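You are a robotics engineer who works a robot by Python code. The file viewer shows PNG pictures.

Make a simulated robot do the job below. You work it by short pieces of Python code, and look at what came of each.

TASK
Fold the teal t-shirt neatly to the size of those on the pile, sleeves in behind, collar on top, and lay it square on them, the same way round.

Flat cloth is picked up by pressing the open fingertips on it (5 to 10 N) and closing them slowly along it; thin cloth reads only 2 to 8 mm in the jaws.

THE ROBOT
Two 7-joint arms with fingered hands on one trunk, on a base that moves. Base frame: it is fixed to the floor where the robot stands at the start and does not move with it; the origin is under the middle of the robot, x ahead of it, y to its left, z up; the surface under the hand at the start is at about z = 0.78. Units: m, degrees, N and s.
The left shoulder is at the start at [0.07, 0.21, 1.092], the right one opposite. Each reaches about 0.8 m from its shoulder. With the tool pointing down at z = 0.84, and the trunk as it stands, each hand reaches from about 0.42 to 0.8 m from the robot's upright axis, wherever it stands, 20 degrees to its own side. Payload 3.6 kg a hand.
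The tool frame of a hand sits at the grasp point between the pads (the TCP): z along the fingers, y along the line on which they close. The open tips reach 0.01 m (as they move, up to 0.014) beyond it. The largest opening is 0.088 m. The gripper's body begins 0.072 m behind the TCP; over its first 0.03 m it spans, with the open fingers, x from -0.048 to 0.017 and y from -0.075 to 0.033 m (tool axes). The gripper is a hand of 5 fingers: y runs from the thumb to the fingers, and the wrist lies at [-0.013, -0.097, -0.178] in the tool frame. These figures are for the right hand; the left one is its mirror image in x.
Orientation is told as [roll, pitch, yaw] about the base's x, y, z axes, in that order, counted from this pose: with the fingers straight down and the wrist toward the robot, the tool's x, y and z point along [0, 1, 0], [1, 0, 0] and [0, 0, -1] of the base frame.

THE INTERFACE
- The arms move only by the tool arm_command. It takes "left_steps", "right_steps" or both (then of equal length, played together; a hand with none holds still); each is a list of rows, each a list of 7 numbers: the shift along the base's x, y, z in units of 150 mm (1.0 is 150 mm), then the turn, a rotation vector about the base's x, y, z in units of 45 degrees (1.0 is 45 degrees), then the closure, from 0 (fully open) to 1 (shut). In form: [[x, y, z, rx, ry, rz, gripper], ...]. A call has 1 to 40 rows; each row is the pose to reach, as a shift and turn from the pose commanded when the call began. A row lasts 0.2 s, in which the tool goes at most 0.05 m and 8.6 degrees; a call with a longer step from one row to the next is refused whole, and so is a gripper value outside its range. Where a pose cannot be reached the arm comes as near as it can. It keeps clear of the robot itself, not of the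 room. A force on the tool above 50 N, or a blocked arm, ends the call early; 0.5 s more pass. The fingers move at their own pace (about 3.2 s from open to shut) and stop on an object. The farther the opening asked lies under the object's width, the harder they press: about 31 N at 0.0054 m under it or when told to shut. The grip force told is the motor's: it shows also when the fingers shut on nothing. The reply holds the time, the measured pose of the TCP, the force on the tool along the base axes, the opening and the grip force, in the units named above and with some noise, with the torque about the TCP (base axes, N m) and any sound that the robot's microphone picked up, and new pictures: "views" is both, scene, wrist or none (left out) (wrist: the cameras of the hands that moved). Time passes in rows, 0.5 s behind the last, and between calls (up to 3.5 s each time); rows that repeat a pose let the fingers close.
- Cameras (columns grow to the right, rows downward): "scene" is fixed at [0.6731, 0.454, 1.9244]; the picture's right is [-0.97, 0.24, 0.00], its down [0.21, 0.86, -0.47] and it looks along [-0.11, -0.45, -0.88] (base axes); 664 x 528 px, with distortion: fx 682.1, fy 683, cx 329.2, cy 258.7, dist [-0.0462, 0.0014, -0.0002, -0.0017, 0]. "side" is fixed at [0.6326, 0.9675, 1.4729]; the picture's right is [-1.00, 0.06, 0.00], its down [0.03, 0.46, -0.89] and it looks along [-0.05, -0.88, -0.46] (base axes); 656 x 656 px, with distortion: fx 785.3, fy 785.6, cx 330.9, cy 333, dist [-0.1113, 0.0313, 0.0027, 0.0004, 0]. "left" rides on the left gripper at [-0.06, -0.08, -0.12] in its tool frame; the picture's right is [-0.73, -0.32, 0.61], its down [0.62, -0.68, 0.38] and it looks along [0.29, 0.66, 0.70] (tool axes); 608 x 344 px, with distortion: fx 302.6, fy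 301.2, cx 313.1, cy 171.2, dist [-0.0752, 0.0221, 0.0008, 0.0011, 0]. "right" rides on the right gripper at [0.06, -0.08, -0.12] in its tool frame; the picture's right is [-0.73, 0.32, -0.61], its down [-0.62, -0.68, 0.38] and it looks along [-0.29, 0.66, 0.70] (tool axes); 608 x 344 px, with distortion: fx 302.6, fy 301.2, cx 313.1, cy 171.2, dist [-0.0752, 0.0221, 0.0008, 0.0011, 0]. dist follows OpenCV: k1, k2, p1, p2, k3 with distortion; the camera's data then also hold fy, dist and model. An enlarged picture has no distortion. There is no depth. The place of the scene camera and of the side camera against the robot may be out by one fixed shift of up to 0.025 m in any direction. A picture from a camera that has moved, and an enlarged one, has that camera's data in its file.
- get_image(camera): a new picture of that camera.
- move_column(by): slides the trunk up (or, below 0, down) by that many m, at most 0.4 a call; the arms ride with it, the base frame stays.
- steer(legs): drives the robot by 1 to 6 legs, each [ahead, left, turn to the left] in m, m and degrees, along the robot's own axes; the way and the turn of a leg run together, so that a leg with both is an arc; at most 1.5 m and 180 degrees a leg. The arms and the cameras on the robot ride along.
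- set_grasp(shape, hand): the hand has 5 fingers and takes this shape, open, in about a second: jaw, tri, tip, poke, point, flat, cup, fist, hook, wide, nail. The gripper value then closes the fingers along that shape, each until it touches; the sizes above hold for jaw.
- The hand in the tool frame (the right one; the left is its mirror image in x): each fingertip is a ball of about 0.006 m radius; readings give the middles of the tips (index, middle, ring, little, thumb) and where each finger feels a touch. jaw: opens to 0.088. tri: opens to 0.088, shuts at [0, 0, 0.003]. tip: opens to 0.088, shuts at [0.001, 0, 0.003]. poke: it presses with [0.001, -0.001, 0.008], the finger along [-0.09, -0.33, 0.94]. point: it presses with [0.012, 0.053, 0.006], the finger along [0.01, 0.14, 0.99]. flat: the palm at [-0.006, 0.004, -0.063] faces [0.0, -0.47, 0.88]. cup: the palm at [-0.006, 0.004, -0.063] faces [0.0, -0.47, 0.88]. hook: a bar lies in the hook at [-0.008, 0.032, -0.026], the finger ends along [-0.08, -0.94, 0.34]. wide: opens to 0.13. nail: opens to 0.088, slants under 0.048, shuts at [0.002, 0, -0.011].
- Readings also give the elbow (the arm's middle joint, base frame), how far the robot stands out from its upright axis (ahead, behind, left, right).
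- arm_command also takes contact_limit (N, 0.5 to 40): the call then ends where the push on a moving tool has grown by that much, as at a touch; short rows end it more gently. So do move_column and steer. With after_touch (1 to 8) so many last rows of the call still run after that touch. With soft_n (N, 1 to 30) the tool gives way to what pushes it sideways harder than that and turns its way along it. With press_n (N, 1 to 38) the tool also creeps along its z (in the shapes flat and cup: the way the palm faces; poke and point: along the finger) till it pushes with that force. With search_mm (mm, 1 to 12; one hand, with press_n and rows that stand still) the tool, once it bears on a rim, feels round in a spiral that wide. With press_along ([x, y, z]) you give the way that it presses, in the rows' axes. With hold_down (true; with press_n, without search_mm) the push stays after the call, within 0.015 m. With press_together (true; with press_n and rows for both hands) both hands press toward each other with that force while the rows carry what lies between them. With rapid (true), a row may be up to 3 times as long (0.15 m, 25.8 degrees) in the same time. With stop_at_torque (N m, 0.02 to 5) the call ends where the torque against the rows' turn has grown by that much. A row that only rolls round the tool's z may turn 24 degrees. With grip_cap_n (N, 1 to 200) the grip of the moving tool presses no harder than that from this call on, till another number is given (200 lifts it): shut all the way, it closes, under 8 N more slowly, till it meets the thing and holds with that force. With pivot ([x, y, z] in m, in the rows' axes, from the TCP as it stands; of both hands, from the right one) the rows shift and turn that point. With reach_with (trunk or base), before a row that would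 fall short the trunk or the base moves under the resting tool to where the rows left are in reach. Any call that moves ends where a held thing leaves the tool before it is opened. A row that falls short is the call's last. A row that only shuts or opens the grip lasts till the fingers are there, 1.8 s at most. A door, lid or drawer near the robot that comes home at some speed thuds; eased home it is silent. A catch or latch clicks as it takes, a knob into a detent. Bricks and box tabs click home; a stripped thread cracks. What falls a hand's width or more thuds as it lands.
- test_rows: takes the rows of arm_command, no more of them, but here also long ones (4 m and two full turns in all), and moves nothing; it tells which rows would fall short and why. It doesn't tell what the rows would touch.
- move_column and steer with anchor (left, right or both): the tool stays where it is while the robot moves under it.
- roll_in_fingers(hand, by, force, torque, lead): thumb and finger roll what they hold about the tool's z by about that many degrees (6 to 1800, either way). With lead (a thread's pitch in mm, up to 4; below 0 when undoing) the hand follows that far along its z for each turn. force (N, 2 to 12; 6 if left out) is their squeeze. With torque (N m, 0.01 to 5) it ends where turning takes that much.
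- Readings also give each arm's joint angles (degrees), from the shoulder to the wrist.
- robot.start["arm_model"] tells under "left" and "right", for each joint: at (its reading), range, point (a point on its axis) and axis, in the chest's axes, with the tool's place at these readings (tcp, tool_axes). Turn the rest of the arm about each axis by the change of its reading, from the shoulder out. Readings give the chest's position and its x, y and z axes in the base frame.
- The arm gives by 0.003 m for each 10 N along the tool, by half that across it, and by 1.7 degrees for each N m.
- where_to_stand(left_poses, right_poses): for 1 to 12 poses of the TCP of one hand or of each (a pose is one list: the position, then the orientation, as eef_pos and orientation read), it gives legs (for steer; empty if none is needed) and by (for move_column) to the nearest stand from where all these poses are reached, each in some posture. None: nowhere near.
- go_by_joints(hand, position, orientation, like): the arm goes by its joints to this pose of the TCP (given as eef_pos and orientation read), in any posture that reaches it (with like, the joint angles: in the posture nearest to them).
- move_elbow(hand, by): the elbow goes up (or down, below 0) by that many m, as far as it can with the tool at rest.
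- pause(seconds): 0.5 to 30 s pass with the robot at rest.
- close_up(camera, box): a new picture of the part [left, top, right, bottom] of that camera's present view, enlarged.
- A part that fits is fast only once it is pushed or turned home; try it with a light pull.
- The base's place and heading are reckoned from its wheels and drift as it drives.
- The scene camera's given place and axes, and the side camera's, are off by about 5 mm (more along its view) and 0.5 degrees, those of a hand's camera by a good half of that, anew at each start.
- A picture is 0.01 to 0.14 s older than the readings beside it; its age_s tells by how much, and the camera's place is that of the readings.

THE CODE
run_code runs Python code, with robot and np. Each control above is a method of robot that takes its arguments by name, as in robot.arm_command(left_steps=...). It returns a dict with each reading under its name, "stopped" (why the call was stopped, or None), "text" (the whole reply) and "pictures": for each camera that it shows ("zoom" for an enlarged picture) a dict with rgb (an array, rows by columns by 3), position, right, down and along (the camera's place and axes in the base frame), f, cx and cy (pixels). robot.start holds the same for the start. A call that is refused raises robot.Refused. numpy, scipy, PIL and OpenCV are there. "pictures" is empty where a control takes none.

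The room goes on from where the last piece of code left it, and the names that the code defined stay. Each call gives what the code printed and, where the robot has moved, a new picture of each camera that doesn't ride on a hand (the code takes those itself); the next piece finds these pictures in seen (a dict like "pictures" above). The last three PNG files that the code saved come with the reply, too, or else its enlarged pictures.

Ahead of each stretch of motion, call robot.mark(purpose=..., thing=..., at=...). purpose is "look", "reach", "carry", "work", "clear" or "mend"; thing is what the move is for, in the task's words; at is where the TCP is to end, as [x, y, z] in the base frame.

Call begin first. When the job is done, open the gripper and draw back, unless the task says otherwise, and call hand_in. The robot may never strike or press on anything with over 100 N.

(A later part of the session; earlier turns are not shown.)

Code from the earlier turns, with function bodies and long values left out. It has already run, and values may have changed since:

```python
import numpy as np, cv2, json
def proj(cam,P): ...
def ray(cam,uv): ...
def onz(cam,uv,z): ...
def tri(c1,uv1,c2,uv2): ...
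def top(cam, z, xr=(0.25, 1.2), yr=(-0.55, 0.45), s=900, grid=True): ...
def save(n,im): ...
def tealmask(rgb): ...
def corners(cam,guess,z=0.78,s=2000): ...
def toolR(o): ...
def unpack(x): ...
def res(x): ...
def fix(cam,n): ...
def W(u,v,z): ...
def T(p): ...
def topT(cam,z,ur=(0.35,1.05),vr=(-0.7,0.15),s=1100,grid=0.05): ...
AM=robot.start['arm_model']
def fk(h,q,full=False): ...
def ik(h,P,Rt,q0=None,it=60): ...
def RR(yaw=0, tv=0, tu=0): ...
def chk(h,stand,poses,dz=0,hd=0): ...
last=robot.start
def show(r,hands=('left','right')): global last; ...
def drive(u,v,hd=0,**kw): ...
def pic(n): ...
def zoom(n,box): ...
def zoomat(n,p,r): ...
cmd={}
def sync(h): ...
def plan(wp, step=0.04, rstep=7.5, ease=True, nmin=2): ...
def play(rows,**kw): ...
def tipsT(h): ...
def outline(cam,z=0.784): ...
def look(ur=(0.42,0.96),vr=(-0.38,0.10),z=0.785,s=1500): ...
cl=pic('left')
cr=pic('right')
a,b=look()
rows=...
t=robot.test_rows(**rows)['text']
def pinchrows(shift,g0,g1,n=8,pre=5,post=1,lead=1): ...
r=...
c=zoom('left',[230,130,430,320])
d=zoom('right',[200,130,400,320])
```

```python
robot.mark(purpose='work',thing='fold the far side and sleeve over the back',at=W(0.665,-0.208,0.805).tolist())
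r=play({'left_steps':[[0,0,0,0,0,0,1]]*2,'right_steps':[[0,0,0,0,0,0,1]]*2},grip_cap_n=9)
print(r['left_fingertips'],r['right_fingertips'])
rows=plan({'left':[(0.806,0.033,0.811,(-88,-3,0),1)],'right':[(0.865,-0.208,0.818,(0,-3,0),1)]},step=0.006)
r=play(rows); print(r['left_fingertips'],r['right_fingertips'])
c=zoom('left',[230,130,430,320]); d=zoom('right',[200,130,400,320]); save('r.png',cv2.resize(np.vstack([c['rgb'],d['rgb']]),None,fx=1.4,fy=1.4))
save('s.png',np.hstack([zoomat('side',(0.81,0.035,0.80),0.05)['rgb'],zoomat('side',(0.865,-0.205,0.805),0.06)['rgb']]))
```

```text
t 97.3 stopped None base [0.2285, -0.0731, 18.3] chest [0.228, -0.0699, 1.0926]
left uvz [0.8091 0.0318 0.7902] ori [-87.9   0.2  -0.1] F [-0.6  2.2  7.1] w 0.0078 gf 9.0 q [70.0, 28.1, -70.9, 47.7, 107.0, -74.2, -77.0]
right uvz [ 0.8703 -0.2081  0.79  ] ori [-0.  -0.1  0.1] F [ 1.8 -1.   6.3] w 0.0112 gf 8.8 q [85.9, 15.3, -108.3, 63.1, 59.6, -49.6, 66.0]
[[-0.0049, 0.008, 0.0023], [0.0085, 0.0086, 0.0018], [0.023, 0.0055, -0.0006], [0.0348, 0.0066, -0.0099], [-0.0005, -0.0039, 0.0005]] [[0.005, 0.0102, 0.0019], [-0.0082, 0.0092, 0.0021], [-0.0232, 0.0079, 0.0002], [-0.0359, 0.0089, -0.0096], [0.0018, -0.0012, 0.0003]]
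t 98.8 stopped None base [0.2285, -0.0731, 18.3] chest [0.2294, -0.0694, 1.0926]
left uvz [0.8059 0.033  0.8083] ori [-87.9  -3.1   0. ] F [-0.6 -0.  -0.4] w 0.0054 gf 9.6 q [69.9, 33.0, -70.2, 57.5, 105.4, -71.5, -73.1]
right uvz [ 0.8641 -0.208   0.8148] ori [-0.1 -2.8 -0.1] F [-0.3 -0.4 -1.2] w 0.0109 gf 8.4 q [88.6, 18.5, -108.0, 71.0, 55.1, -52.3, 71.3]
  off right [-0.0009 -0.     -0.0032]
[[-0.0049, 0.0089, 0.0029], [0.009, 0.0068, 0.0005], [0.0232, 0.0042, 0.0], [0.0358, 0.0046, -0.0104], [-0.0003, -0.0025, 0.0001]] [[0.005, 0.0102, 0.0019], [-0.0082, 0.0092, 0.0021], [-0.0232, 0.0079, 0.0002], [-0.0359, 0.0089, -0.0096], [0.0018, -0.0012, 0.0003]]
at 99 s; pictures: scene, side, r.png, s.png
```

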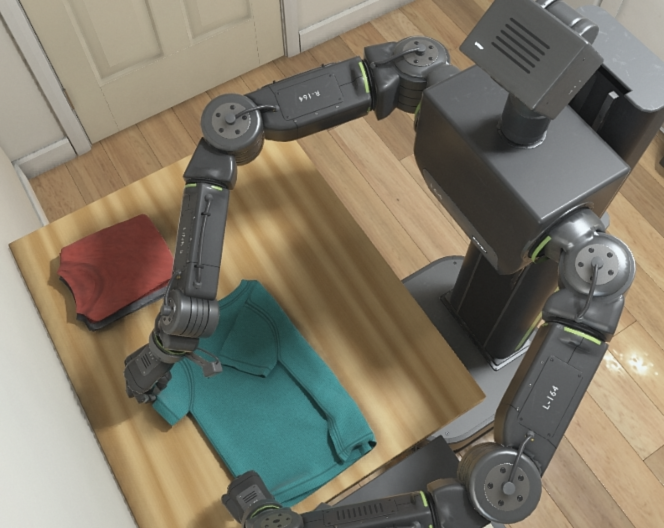

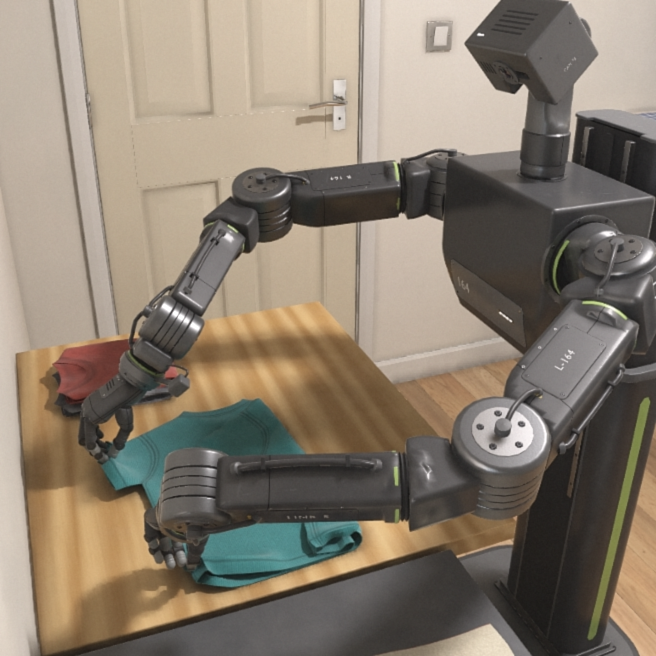

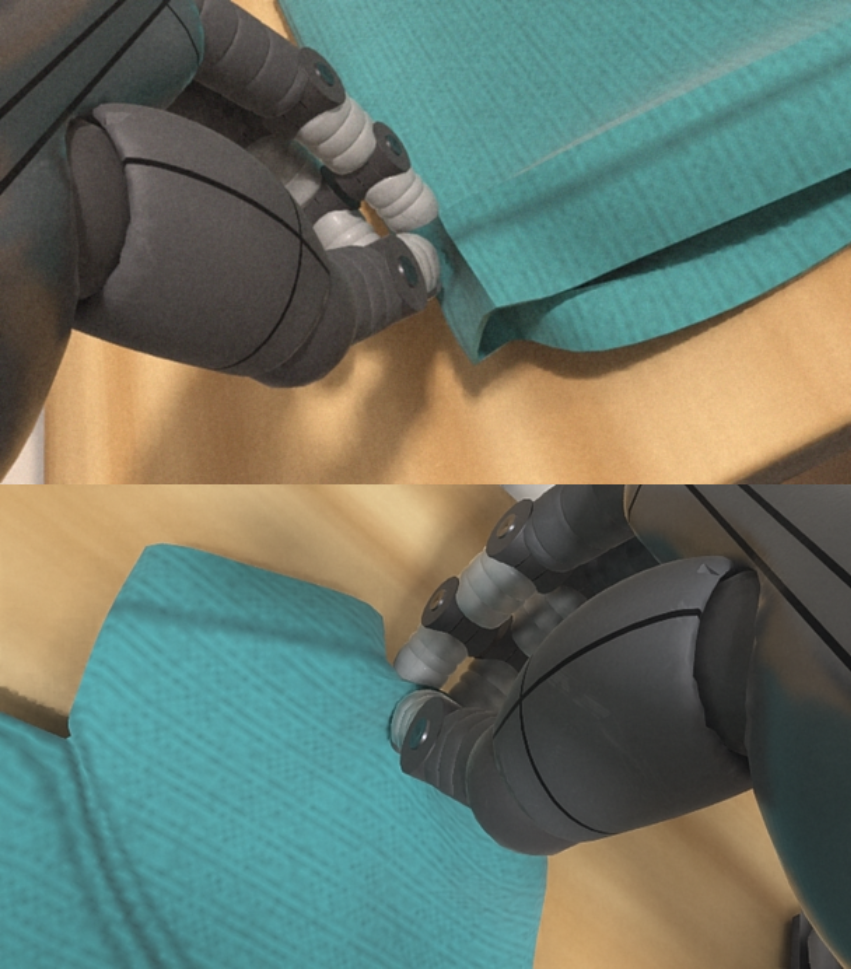

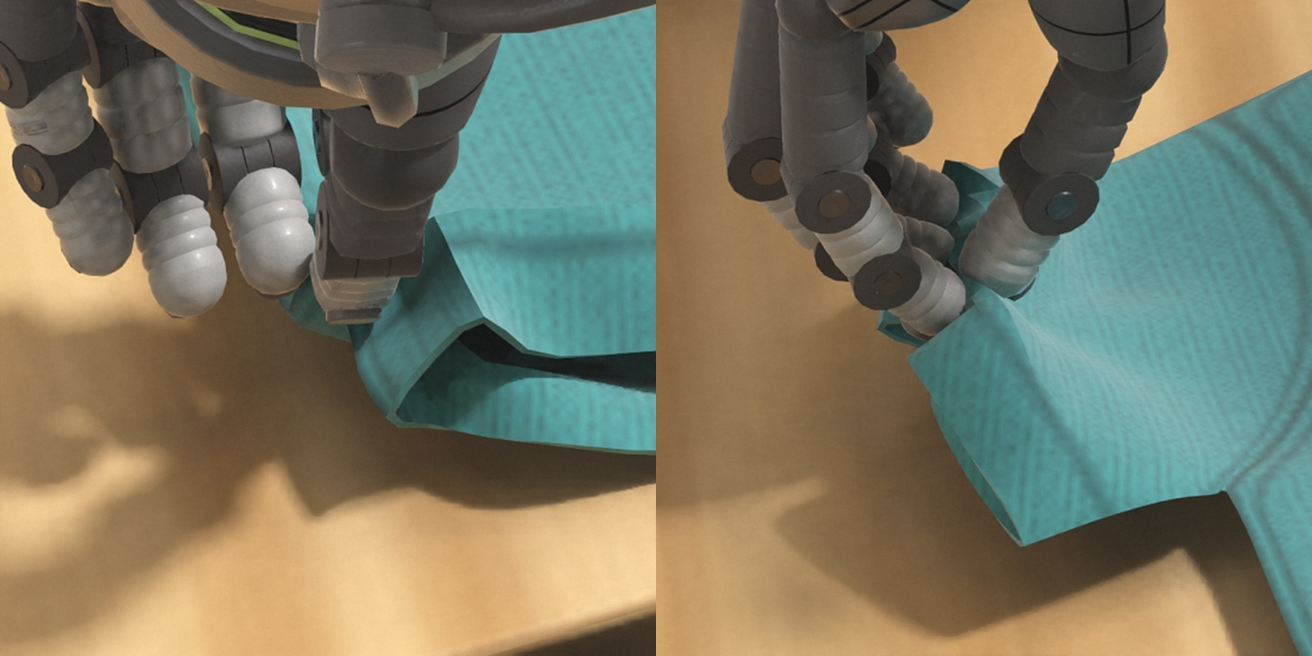

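```python
sync('left');sync('right')
rows=plan({'left':[(0.79,0.032,0.826,(-88,-10,0),1),(0.755,0.031,0.834,(-88,-20,0),1),(0.722,0.030,0.826,(-88,-30,0),1),(0.705,0.029,0.813,(-88,-36,0),1)],
           'right':[(0.833,-0.210,0.850,(0,-12,0),1),(0.77,-0.213,0.868,(0,-25,0),1),(0.708,-0.215,0.848,(0,-38,0),1),(0.678,-0.217,0.818,(0,-45,0),1)]},step=0.013)
t=robot.test_rows(**rows)['text']; print(t[:300])
if t.startswith('every row'):
    r=play(rows); print(r['left_fingertips'],r['right_fingertips'])
    c=pic('left'); d=pic('right'); save('r.png',cv2.resize(np.vstack([c['rgb'],d['rgb']]),None,fx=1.4,fy=1.4)); z=zoom('side',[160,350,420,610]); save('s.png',z['rgb'])
    a,b=look()
```

```text
every row is in reach
left fingertips at the last pose, as now bent (base frame): [[0.661, 0.241, 0.808], [0.669, 0.248, 0.818], [0.678, 0.253, 0.827], [0.683, 0.254, 0.842], [0.659, 0.254, 0.812]]
right fingertips at the last pose, as now bent (base frame): [[0.718, 0.016, 0.824], [0.723, 0.002, 0.
t 103.3 stopped stopped in row 14 (right hand): the arm was blocked (forearm on something outside); the commanded pose is now the measured one base [0.2284, -0.073, 18.3] chest [0.2275, -0.0684, 1.0925]
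left uvz [0.7319 0.0322 0.8304] ori [-88.1 -27.1   0.2] F [-0.9  1.3 -1.2] w 0.0054 gf 8.7 q [61.6, 57.6, -71.4, 105.1, 86.3, -44.3, -57.2]
right uvz [ 0.7267 -0.2143  0.8593] ori [  0.1 -34.3  -0.3] F [ 0.9 -0.9 -0.9] w 0.0109 gf 8.9 q [26.0, 25.2, -48.4, 122.6, -20.1, -75.7, 55.2]
[[-0.0049, 0.0089, 0.0029], [0.009, 0.0068, 0.0005], [0.0232, 0.0042, 0.0], [0.0358, 0.0046, -0.0104], [-0.0003, -0.0025, 0.0001]] [[0.005, 0.0102, 0.0019], [-0.0082, 0.0092, 0.0021], [-0.0232, 0.0079, 0.0002], [-0.0359, 0.0089, -0.0096], [0.0008, -0.0014, -0.0011]]
at 104 s; pictures: scene, side, r.png, s.png, top.png
```

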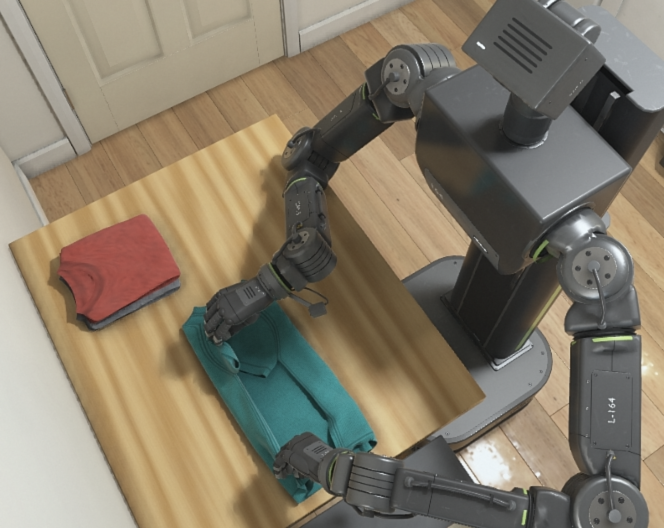

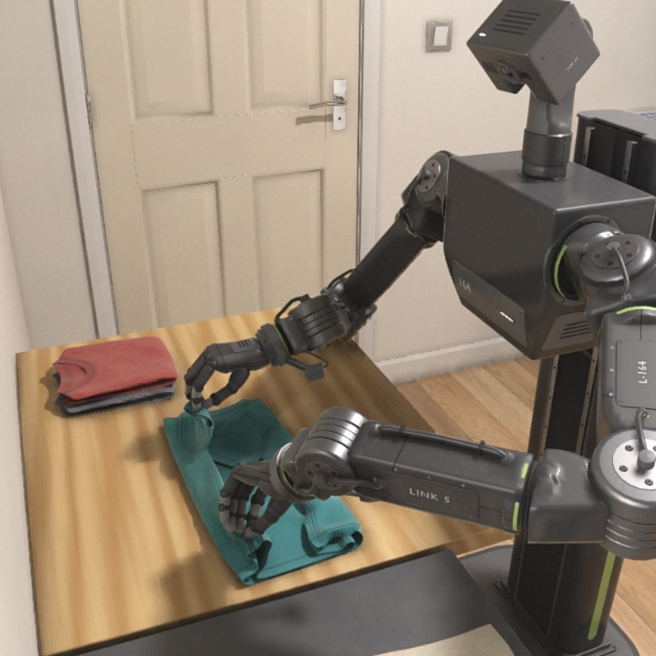

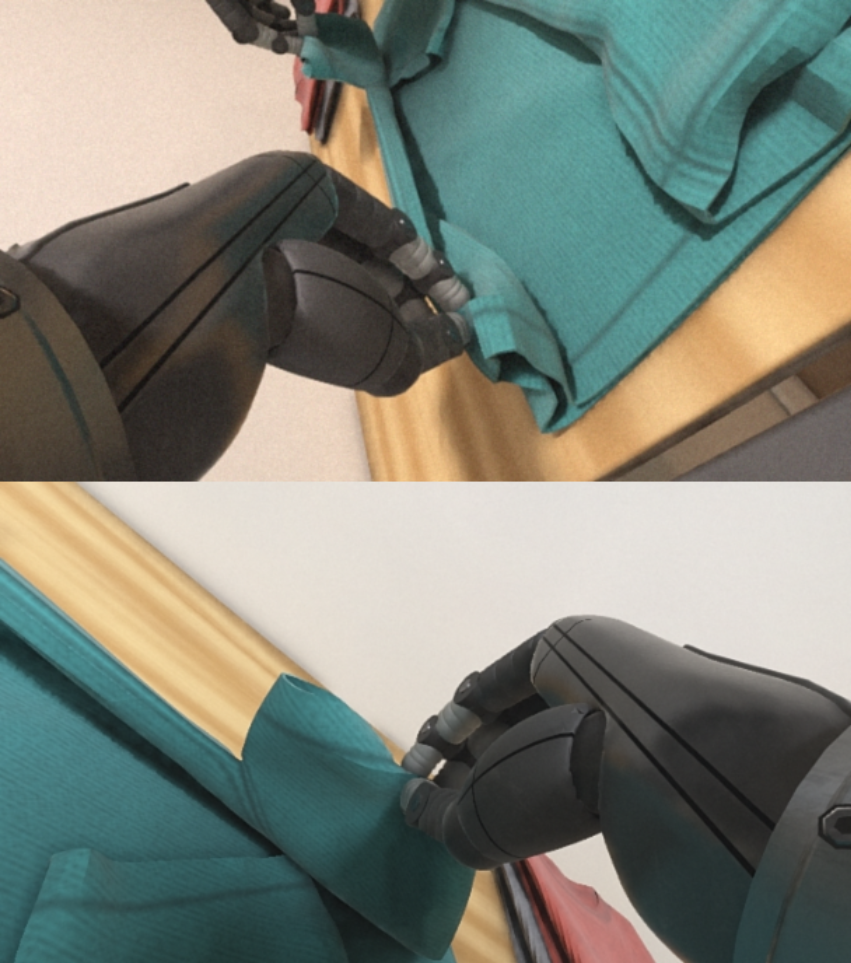

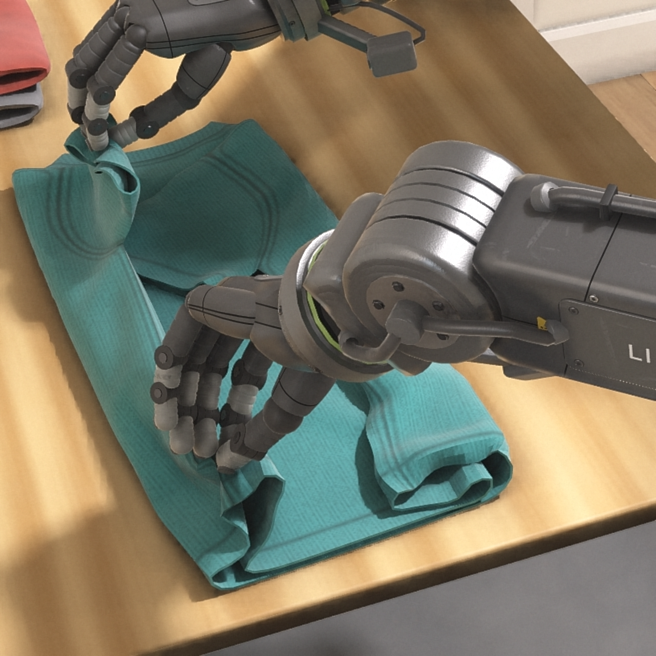

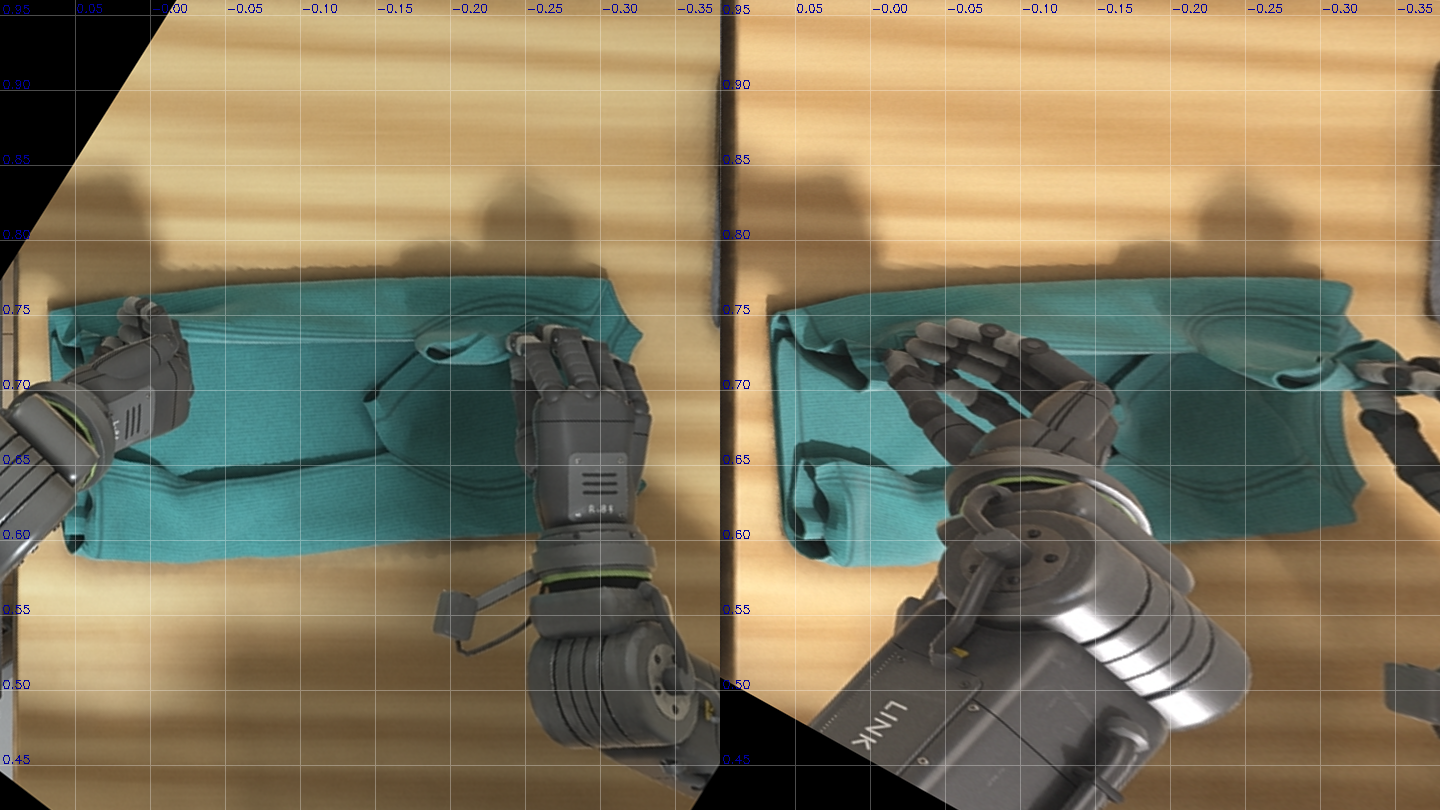

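```python
print(last['text'])
def chestT():
    return np.array(last['chest position']),np.array(last['chest axes']).T
def elbows(h,p,o,N=14):
    c,Rb=chestT(); rg=np.array(AM[h]['range']); out=[]; rs=np.random.RandomState(0)
    for i in range(N):
        q0=np.array([rs.uniform(20,120),rs.uniform(0,70),rs.uniform(-130,-30),rs.uniform(40,130),rs.uniform(-40,120),rs.uniform(-80,-30),rs.uniform(-60,120)])
        q,ep,er,pts=ik(h,Rb.T@(W(*p)-c),Rb.T@RR(*o),q0,it=10)
        q,ep,er,pts=ik(h,Rb.T@(W(*p)-c),Rb.T@RR(*o),q,it=10)
        if ep<0.002 and er<1: out.append((round(float((Rb@pts[3]+c)[2]),2),int(q[5]),int(q[4])))
    return sorted(out)
print('elbow',T(last['right_elbow']))
for o in [(0,-34,0),(0,-15,0),(15,-20,0),(25,-25,0),(25,-10,0)]:
    print(o,'now',elbows('right',(0.727,-0.214,0.859),o)[::2]); print(o,'end',elbows('right',(0.675,-0.217,0.815),o)[::2])
```

```text
time: 103.3
left_eef_pos: [0.6843, 0.2617, 0.8304]
left_orientation: [27.1, -0.7, -69.9]
left_force: [-1.3, 0.9, -1.2]
left_ft_torque: [-0.08, -0.28, -0.03]
left_grip_width: 0.0054
left_finger_force: 8.7
left_shape: jaw
left_fingertips: [[-0.0049, 0.0089, 0.0029], [0.009, 0.0068, 0.0005], [0.0232, 0.0042, 0.0], [0.0358, 0.0046, -0.0104], [-0.0003, -0.0025, 0.0001]]
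left_joint angles: [61.6, 57.6, -71.4, 105.1, 86.3, -44.3, -57.2]
left_elbow: [0.311, 0.436, 1.012]
right_eef_pos: [0.7572, 0.0261, 0.8593]
right_orientation: [-0.4, -34.3, 18.7]
right_force: [1.2, -0.6, -0.9]
right_ft_torque: [-0.05, -0.09, 0.13]
right_grip_width: 0.0109
right_finger_force: 8.9
right_shape: jaw
right_fingertips: [[0.005, 0.0102, 0.0019], [-0.0082, 0.0092, 0.0021], [-0.0232, 0.0079, 0.0002], [-0.0359, 0.0089, -0.0096], [0.0008, -0.0014, -0.0011]]
right_joint angles: [26.0, 25.2, -48.4, 122.6, -20.1, -75.7, 55.2]
right_elbow: [0.528, -0.31, 0.843]
left joints allow a turn about the tool's z of: [190.0, -130.0]
right joints allow a turn about the tool's z of: [30.0, -300.0]
the right forearm leant on something, up to 27 N
trunk travel left (down, up): [-0.629, 0.311]
robot x, y, heading: [0.2284, -0.073, 18.3]
stands out: [0.58, 0.27, 0.53, 0.39]
chest position: [0.2275, -0.0684, 1.0925]
chest axes: [[0.95, 0.3123, -0.0023], [-0.3123, 0.95, -0.0019], [0.0016, 0.0025, 1.0]]
stops so far: 1
stopped in row 14 (right hand): the arm was blocked (forearm on something outside); the commanded pose is now the measured one
elbow [ 0.40309298 -0.4608688   0.843     ]
(0, -34, 0) now [(0.79, -65, -24), (0.81, -69, -22), (0.83, -73, -20), (0.91, -81, -13), (0.91, -81, -13), (0.91, -81, -13), (1.18, -81, 13)]
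(0, -34, 0) end [(0.78, -54, -30), (0.8, -67, -31), (0.82, -70, -30), (0.86, -79, -26), (0.87, -80, -25), (0.87, -80, -25)]
(0, -15, 0) now [(0.83, -80, -23), (0.83, -80, -23), (0.83, -80, -23), (1.03, -80, 23), (1.03, -80, 23), (1.08, -76, 27), (1.11, -72, 30)]
(0, -15, 0) end [(0.79, -80, -19), (0.79, -79, -20), (0.8, -76, -22), (1.07, -80, 19), (1.07, -80, 19), (1.07, -80, 19), (1.11, -77, 22)]
(15, -20, 0) now [(0.81, -79, -6), (0.82, -77, -11), (0.9, -77, 10), (0.95, -74, 14), (0.96, -73, 15), (1.01, -70, 17), (1.1, -63, 20)]
(15, -20, 0) end [(0.79, -73, -7), (0.81, -70, -9), (0.83, -76, -1), (0.93, -75, 4), (0.93, -75, 4), (0.98, -74, 6), (1.09, -70, 9)]
(25, -25, 0) now [(0.81, -73, 5), (0.83, -71, 7), (0.91, -67, 11), (0.96, -64, 12), (0.97, -64, 12), (1.0, -62, 12), (1.11, -57, 11)]
(25, -25, 0) end [(0.79, -67, 0), (0.81, -66, 0), (0.88, -66, 0), (0.93, -66, 0), (0.94, -66, 0), (0.98, -66, 0), (1.09, -65, 0)]
(25, -10, 0) now [(0.89, -80, 27), (0.97, -71, 34), (0.99, -67, 36), (1.0, -66, 36), (1.09, -54, 39), (1.11, -51, 39)]
(25, -10, 0) end [(0.84, -81, 17), (0.94, -70, 24), (0.96, -68, 25), (0.98, -67, 25), (1.03, -61, 26), (1.1, -55, 25)]
at 104 s; pictures: none, as the robot has not moved
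```

```python
robot.mark(purpose='mend',thing='right elbow off the table edge',at=W(0.72,-0.215,0.856).tolist())
r=robot.move_elbow(hand='right',by=0.06); show(r,['right']); print('elbow',T(r['right_elbow']))
sync('right'); sync('left')
r=play(plan({'right':[(0.720,-0.215,0.856,(18,-22,0),1)]},rstep=6)); print('elbow',T(r['right_elbow']))
r=robot.move_elbow(hand='right',by=1.09-r['right_elbow'][2]); show(r,['right']); print('elbow',T(r['right_elbow'])); sync('right')
```

```text
t 104.6 stopped None base [0.2285, -0.0731, 18.3] chest [0.2284, -0.0696, 1.093]
right uvz [ 0.7269 -0.2149  0.8593] ori [ -0.  -34.2  -0.2] F [ 0.3 -0.4 -1. ] w 0.0109 gf 8.9 q [41.3, 33.8, -65.6, 122.6, -15.1, -80.8, 71.4]
elbow [ 0.44738288 -0.49879511  0.898     ]
t 105.9 stopped None base [0.2285, -0.0731, 18.3] chest [0.2285, -0.0697, 1.093]
right uvz [ 0.7205 -0.215   0.8567] ori [ 18.1 -22.    0.2] F [ 0.8 -0.8 -1.2] w 0.0109 gf 9.2 q [48.9, 39.3, -64.5, 122.7, 11.6, -72.9, 54.2]
elbow [ 0.46004399 -0.52408732  0.936     ]
t 107.4 stopped None base [0.2285, -0.0731, 18.3] chest [0.2285, -0.0697, 1.0934]
right uvz [ 0.7203 -0.2151  0.8567] ori [ 18.1 -22.    0.4] F [ 0.3 -0.4 -1.3] w 0.0109 gf 8.5 q [90.8, 40.4, -112.0, 122.8, 15.4, -64.6, 89.3]
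elbow [ 0.51127499 -0.52849019  1.086     ]
at 107 s; pictures: scene, side
```

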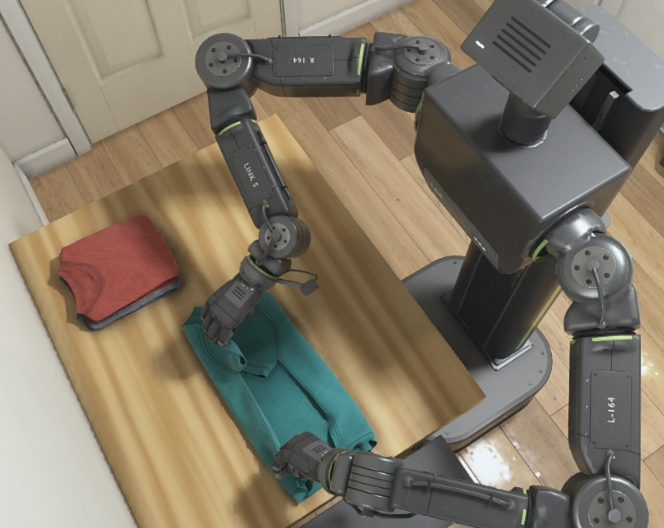

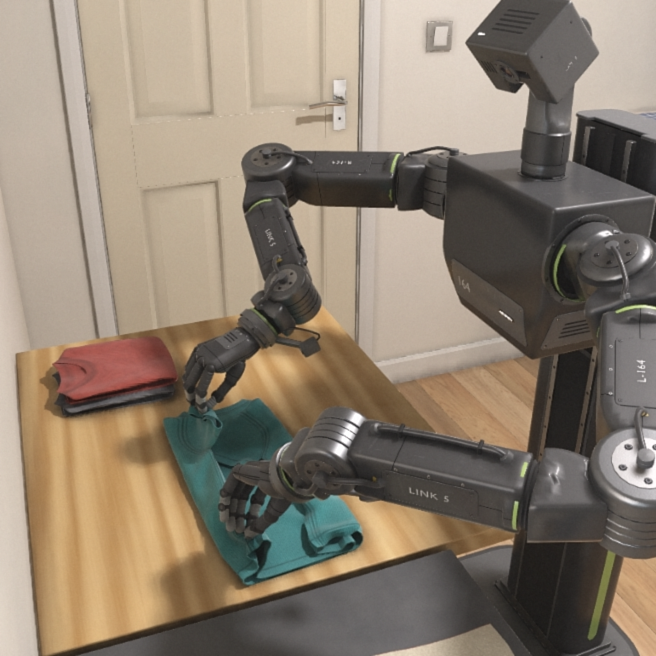

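```python
robot.mark(purpose='work',thing='fold the far side and sleeve over the back',at=W(0.667,-0.217,0.812).tolist())
rows=plan({'left':[(0.714,0.031,0.823,(-88,-31,0),1),(0.700,0.029,0.809,(-88,-35,0),1)],
           'right':[(0.69,-0.216,0.84,(20,-20,0),1),(0.667,-0.217,0.813,(22,-18,0),1)]},step=0.011)
t=robot.test_rows(**rows)['text']; print(t[:300])
if t.startswith('every row'):
    r=play(rows); print('elbows',T(r['left_elbow']),T(r['right_elbow']))
    c=pic('left'); d=pic('right'); save('r.png',cv2.resize(np.vstack([c['rgb'],d['rgb']]),None,fx=1.4,fy=1.4)); z=zoom('side',[160,350,420,610]); save('s.png',z['rgb'])
    a,b=look()
```

```text
every row is in reach
left fingertips at the last pose, as now bent (base frame): [[0.656, 0.24, 0.804], [0.664, 0.246, 0.813], [0.674, 0.252, 0.822], [0.679, 0.253, 0.838], [0.654, 0.252, 0.808]]
right fingertips at the last pose, as now bent (base frame): [[0.706, 0.016, 0.813], [0.715, 0.005, 0.8
t 110.1 stopped None base [0.2285, -0.0731, 18.3] chest [0.2283, -0.0698, 1.0937]
left uvz [0.7    0.03   0.8087] ori [-88.1 -34.8  -0.2] F [-0.7 -0.8 -0.8] w 0.0054 gf 9.3 q [54.3, 63.4, -72.6, 115.1, 71.3, -32.9, -50.4]
right uvz [ 0.6668 -0.2173  0.813 ] ori [ 22.  -17.8  -0.1] F [ 0.7 -0.9 -0.4] w 0.0109 gf 9.3 q [86.5, 42.0, -115.8, 128.6, 11.1, -66.2, 89.7]
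elbows [0.40050277 0.33254553 1.006     ] [ 0.50463766 -0.53576658  1.066     ]
at 110 s; pictures: scene, side, r.png, s.png, top.png
```

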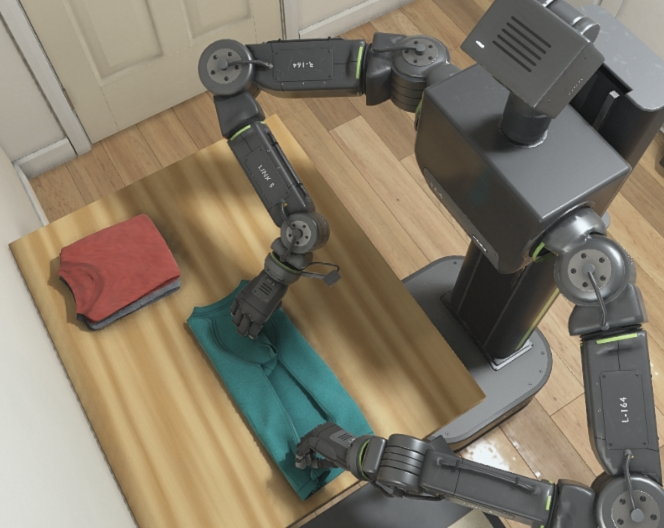

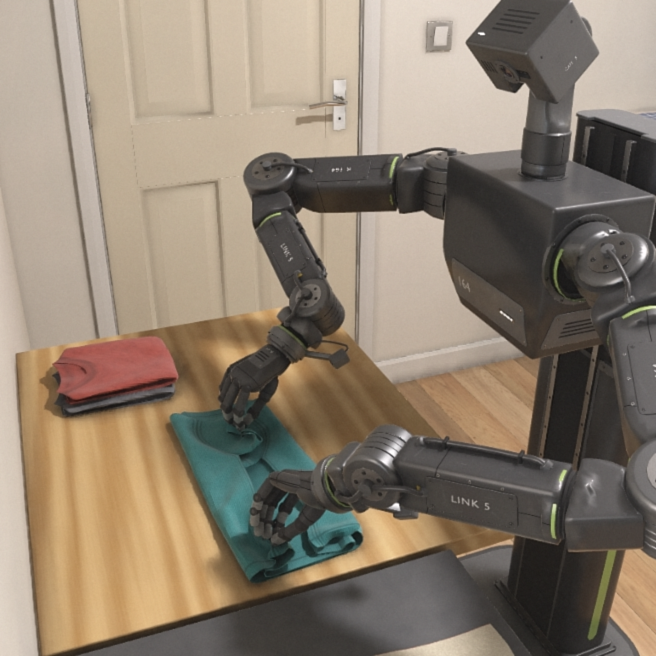

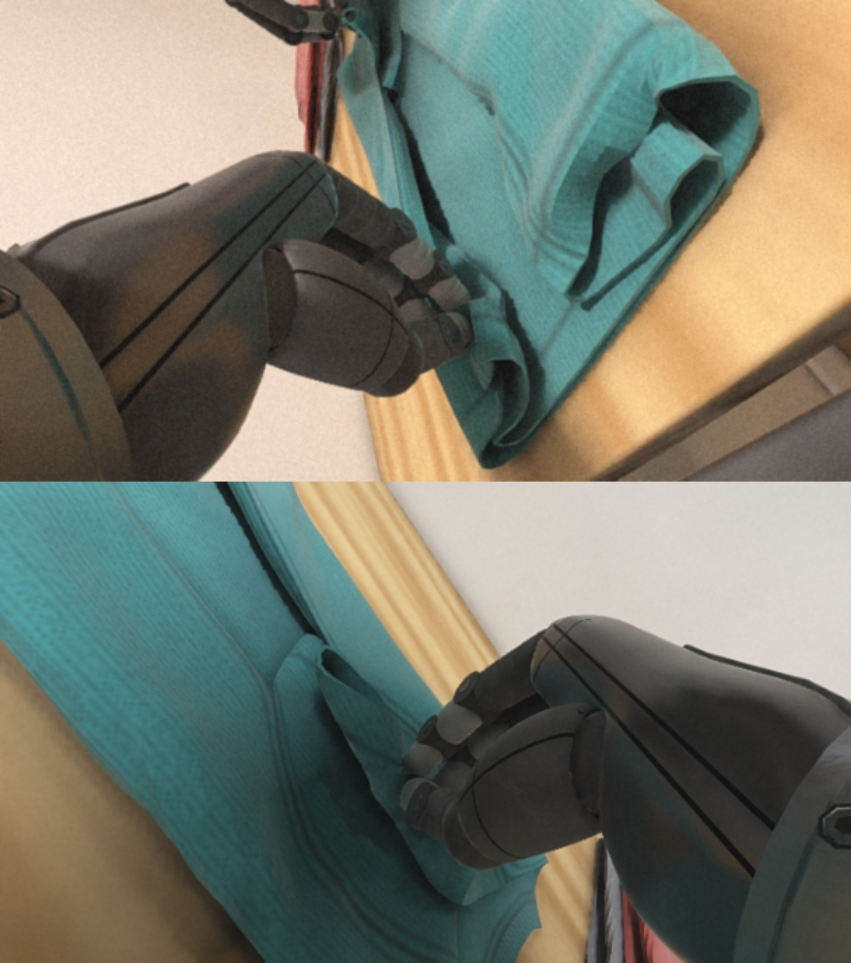

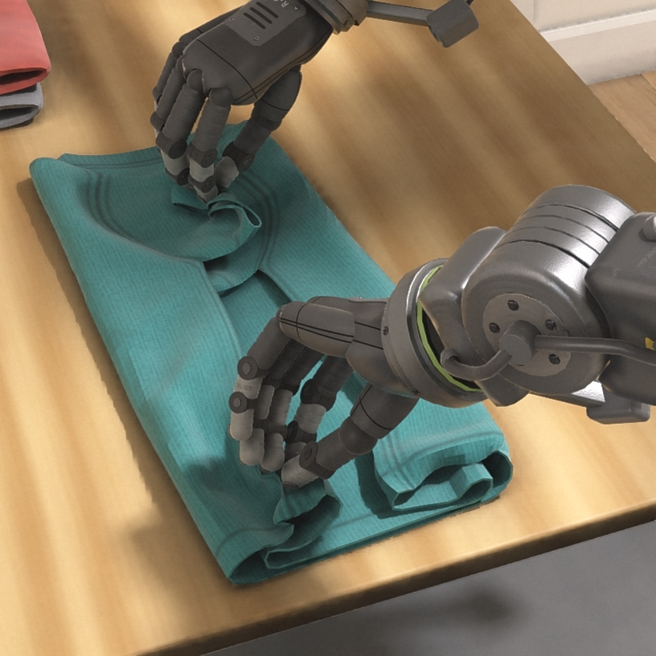

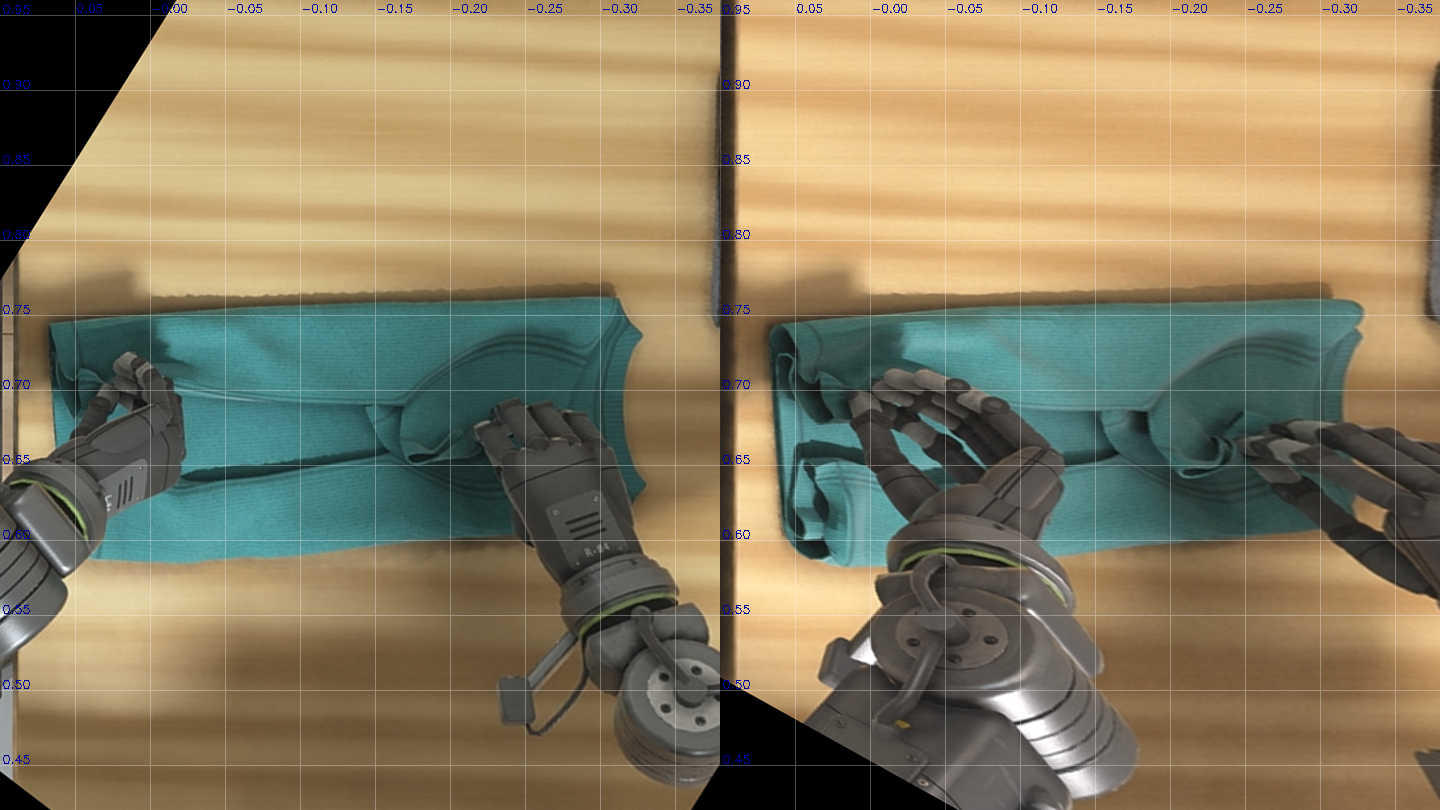

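```python
robot.mark(purpose='clear',thing='far flap of the teal t-shirt',at=W(0.645,-0.222,0.83).tolist())
rows=plan({'left':[(0.699,0.031,0.809,(-88,-33,0),0.78),(0.692,0.033,0.815,(-88,-28,0),0.68),(0.685,0.035,0.835,(-88,-20,0),0.62)],
           'right':[(0.660,-0.220,0.812,(22,-14,0),0.75),(0.648,-0.223,0.813,(22,-8,0),0.62),(0.632,-0.226,0.825,(22,-2,0),0.58)]},step=0.006,rstep=4,ease=False)
r=play(rows); print('elbows',T(r['left_elbow']),T(r['right_elbow'])); print(r['left_fingertips'],r['right_fingertips'])
c=pic('left'); d=pic('right'); save('r.png',cv2.resize(np.vstack([c['rgb'],d['rgb']]),None,fx=1.4,fy=1.4)); z=zoom('side',[160,350,420,610]); save('s.png',z['rgb'])
a,b=look()
```

```text
t 112.9 stopped None base [0.2285, -0.0731, 18.3] chest [0.2284, -0.0698, 1.0918]
left uvz [0.6849 0.036  0.835 ] ori [-88.  -20.2  -0.1] F [-1.1  0.9 -1.1] w 0.034 gf 0.0 q [61.0, 62.5, -70.6, 112.3, 89.6, -48.5, -52.4]
right uvz [ 0.6325 -0.2255  0.8246] ori [22.  -2.  -0.3] F [ 0.1 -1.1 -1. ] w 0.0367 gf 0.0 q [94.8, 44.3, -115.2, 130.8, 36.7, -61.2, 82.6]
elbows [0.41346916 0.33033809 1.02      ] [ 0.49831761 -0.54525642  1.1       ]
[[-0.0048, 0.0234, 0.003], [0.01, 0.0232, 0.0037], [0.0232, 0.0229, 0.0002], [0.0358, 0.0251, -0.0093], [0.0001, -0.0222, 0.0019]] [[0.0052, 0.0251, 0.0031], [-0.0092, 0.0247, 0.0025], [-0.0224, 0.0247, -0.0002], [-0.0357, 0.0269, -0.0108], [-0.0001, -0.0251, 0.0013]]
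at 113 s; pictures: scene, side, r.png, s.png, top.png
```

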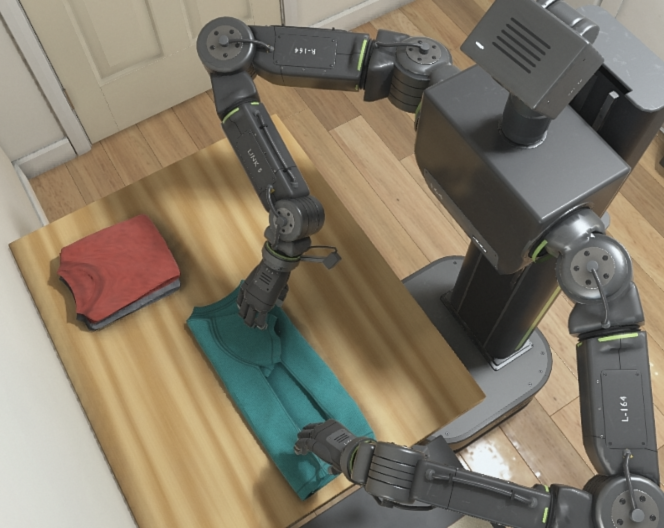

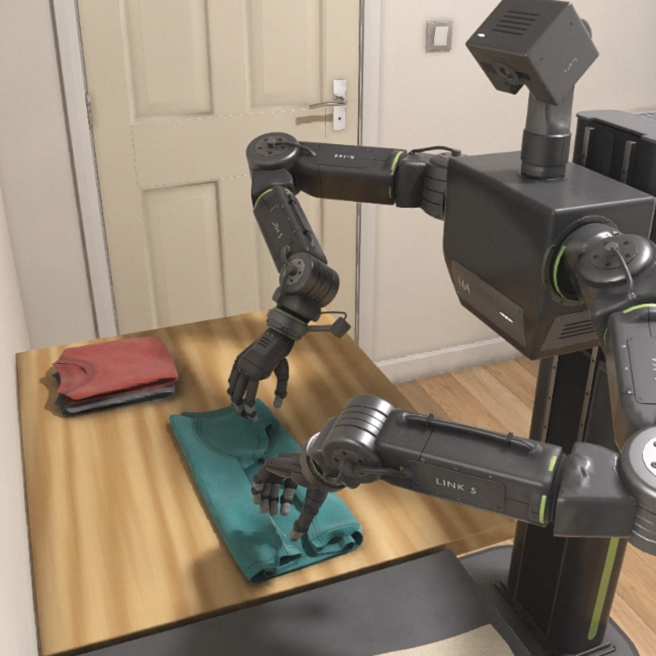

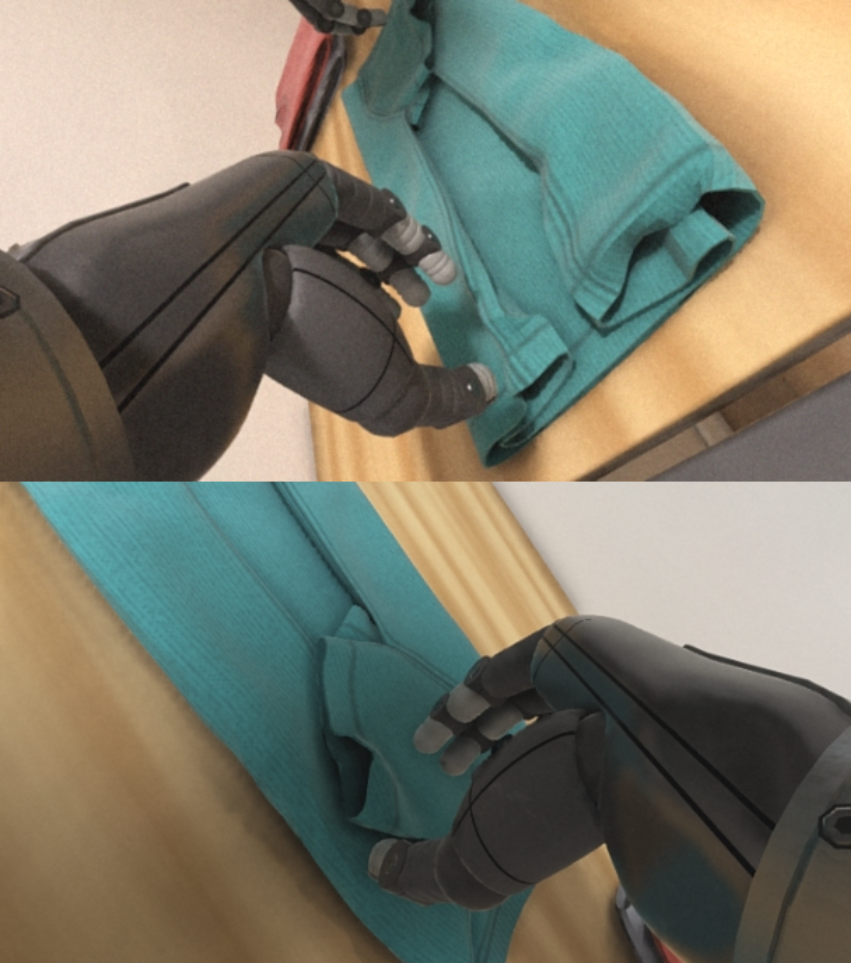

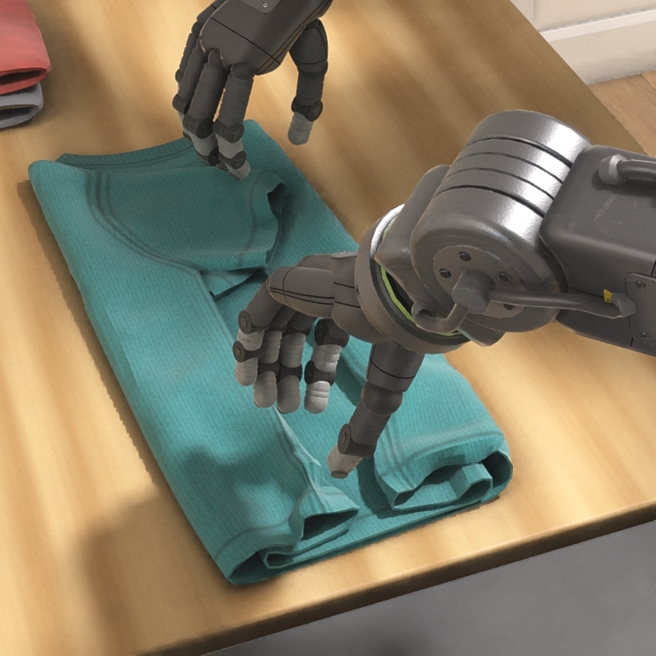

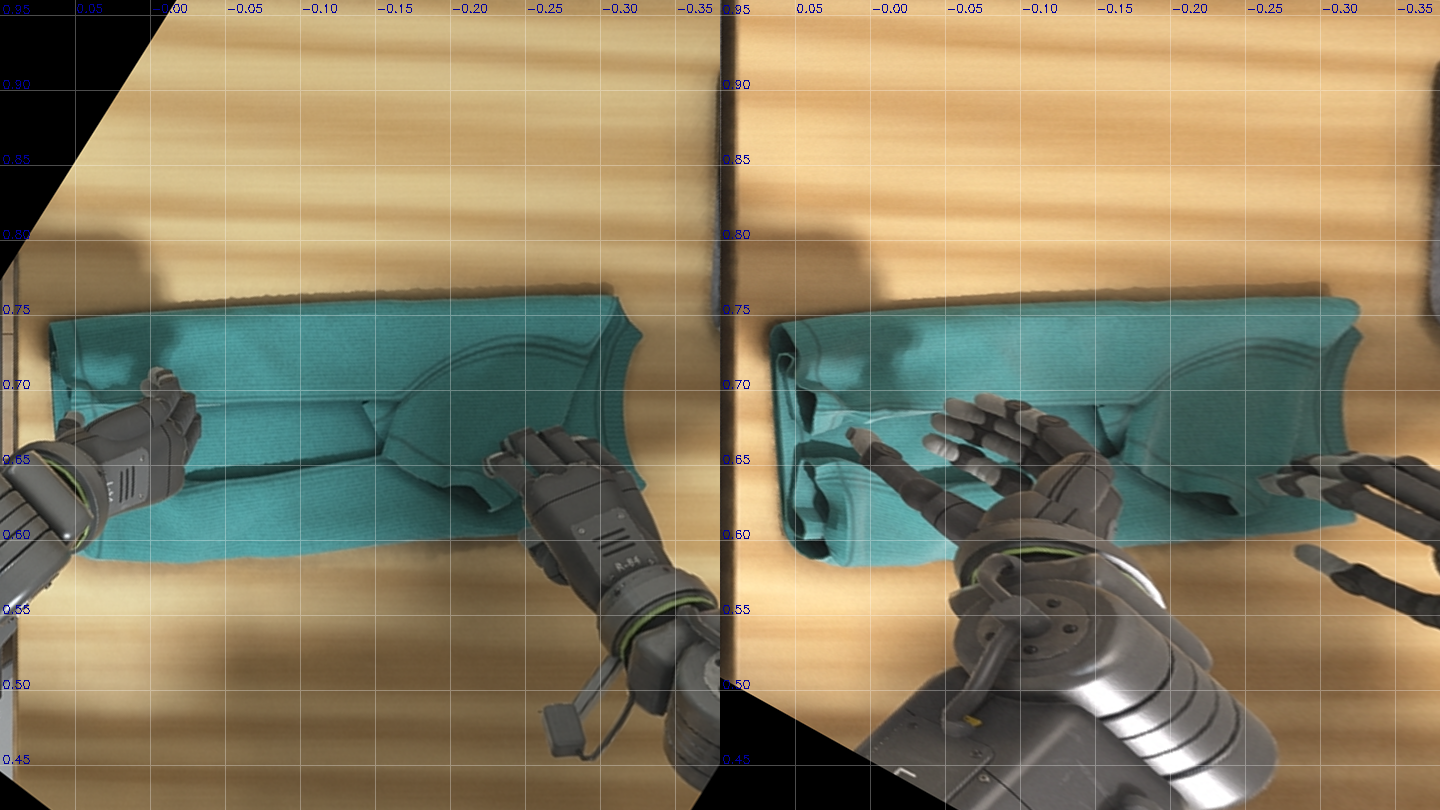

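```python
C=(0.19,-0.14)
chk('right',C,[(0.617,0.04,0.83,90),(0.617,0.04,0.795,90),(0.62,-0.03,0.89,90,0,5),(0.626,-0.125,0.92,90,0,12),(0.632,-0.22,0.885,90,0,20),(0.636,-0.265,0.825,90,0,25)])
chk('left',C,[(0.713,0.045,0.83,-90),(0.713,0.045,0.795,-90),(0.716,-0.03,0.89,-90,0,5),(0.722,-0.125,0.92,-90,0,12),(0.728,-0.22,0.885,-90,0,20),(0.732,-0.265,0.825,-90,0,25)])
rows=plan({'left':[(0.70,0.04,0.845,(-89,-10,0),0.56),(0.712,0.043,0.84,(-90,-2,0),0.53),(0.713,0.043,0.825,(-90,0,0),0.52)],
           'right':[(0.622,-0.12,0.86,(55,0,0),0.55),(0.616,0.01,0.85,(85,0,0),0.53),(0.617,0.036,0.828,(90,0,0),0.52)]},step=0.03)
print(robot.test_rows(**rows)['text'])
```

```text
right (0.617, 0.04, 0.83, 90) [ 77.   3. -90.  85.  84. -51. -11.] err 0.000 0.0 margin 26 elbow [ 0.56 -0.34  1.02] wrist [ 0.63 -0.06  1.01]
right (0.617, 0.04, 0.795, 90) [ 71.   3. -88.  82.  79. -52. -14.] err 0.000 0.0 margin 25 elbow [ 0.55 -0.34  0.99] wrist [ 0.63 -0.06  0.97]
right (0.62, -0.03, 0.89, 90, 0, 5) [ 80.  19. -84. 100.  90. -53. -13.] err 0.000 0.0 margin 28 elbow [ 0.55 -0.42  1.04] wrist [ 0.63 -0.14  1.06]
right (0.626, -0.125, 0.92, 90, 0, 12) [ 76.  38. -76. 109. 100. -53. -26.] err 0.000 0.0 margin 27 elbow [ 0.51 -0.52  1.04] wrist [ 0.64 -0.26  1.07]
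right (0.632, -0.22, 0.885, 90, 0, 20) [ 57.  52. -62. 109. 113. -55. -50.] err 0.000 0.0 margin 25 elbow [ 0.44 -0.58  0.99] wrist [ 0.64 -0.37  1.02]
right (0.636, -0.265, 0.825, 90, 0, 25) [ 39.  53. -50. 101. 118. -59. -69.] err 0.000 0.0 margin 21 elbow [ 0.4  -0.58  0.95] wrist [ 0.65 -0.43  0.95]
left (0.713, 0.045, 0.83, -90) [ 75.  49. -84.  85. 114. -65. -64.] err 0.000 0.0 margin 15 elbow [0.47 0.28 1.04] wrist [0.73 0.14 1.01]
left (0.713, 0.045, 0.795, -90) [ 69.  48. -81.  82. 111. -64. -66.] err 0.000 0.0 margin 17 elbow [0.47 0.28 1.02] wrist [0.73 0.14 0.97]
left (0.716, -0.03, 0.89, -90, 0, 5) [ 87.  40. -89.  88. 111. -66. -48.] err 0.000 0.0 margin 14 elbow [0.51 0.25 1.08] wrist [0.73 0.05 1.08]
left (0.722, -0.125, 0.92, -90, 0, 12) [ 96.  22. -95.  79. 111. -67. -36.] err 0.000 0.0 margin 13 elbow [0.55 0.16 1.12] wrist [ 0.73 -0.07  1.11]
left (0.728, -0.22, 0.885, -90, 0, 20) [ 94.   0. -98.  59. 107. -70. -34.] err 0.000 0.0 margin 10 elbow [0.56 0.04 1.11] wrist [ 0.74 -0.19  1.09]
left (0.732, -0.265, 0.825, -90, 0, 25) [ 84. -16. -96.  35.  98. -74. -40.] err 0.000 0.0 margin 6 elbow [ 0.54 -0.04  1.06] wrist [ 0.74 -0.25  1.03]
every row is in reach
left fingertips at the last pose, as now bent (base frame): [[0.665, 0.243, 0.822], [0.679, 0.248, 0.822], [0.692, 0.252, 0.825], [0.705, 0.254, 0.835], [0.655, 0.289, 0.823]]
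right fingertips at the last pose, as now bent (base frame): [[0.562, 0.252, 0.825], [0.575, 0.255, 0.825], [0.588, 0.26, 0.828], [0.6, 0.266, 0.838], [0.582, 0.206, 0.826]]
at 113 s; pictures: scene, side
```

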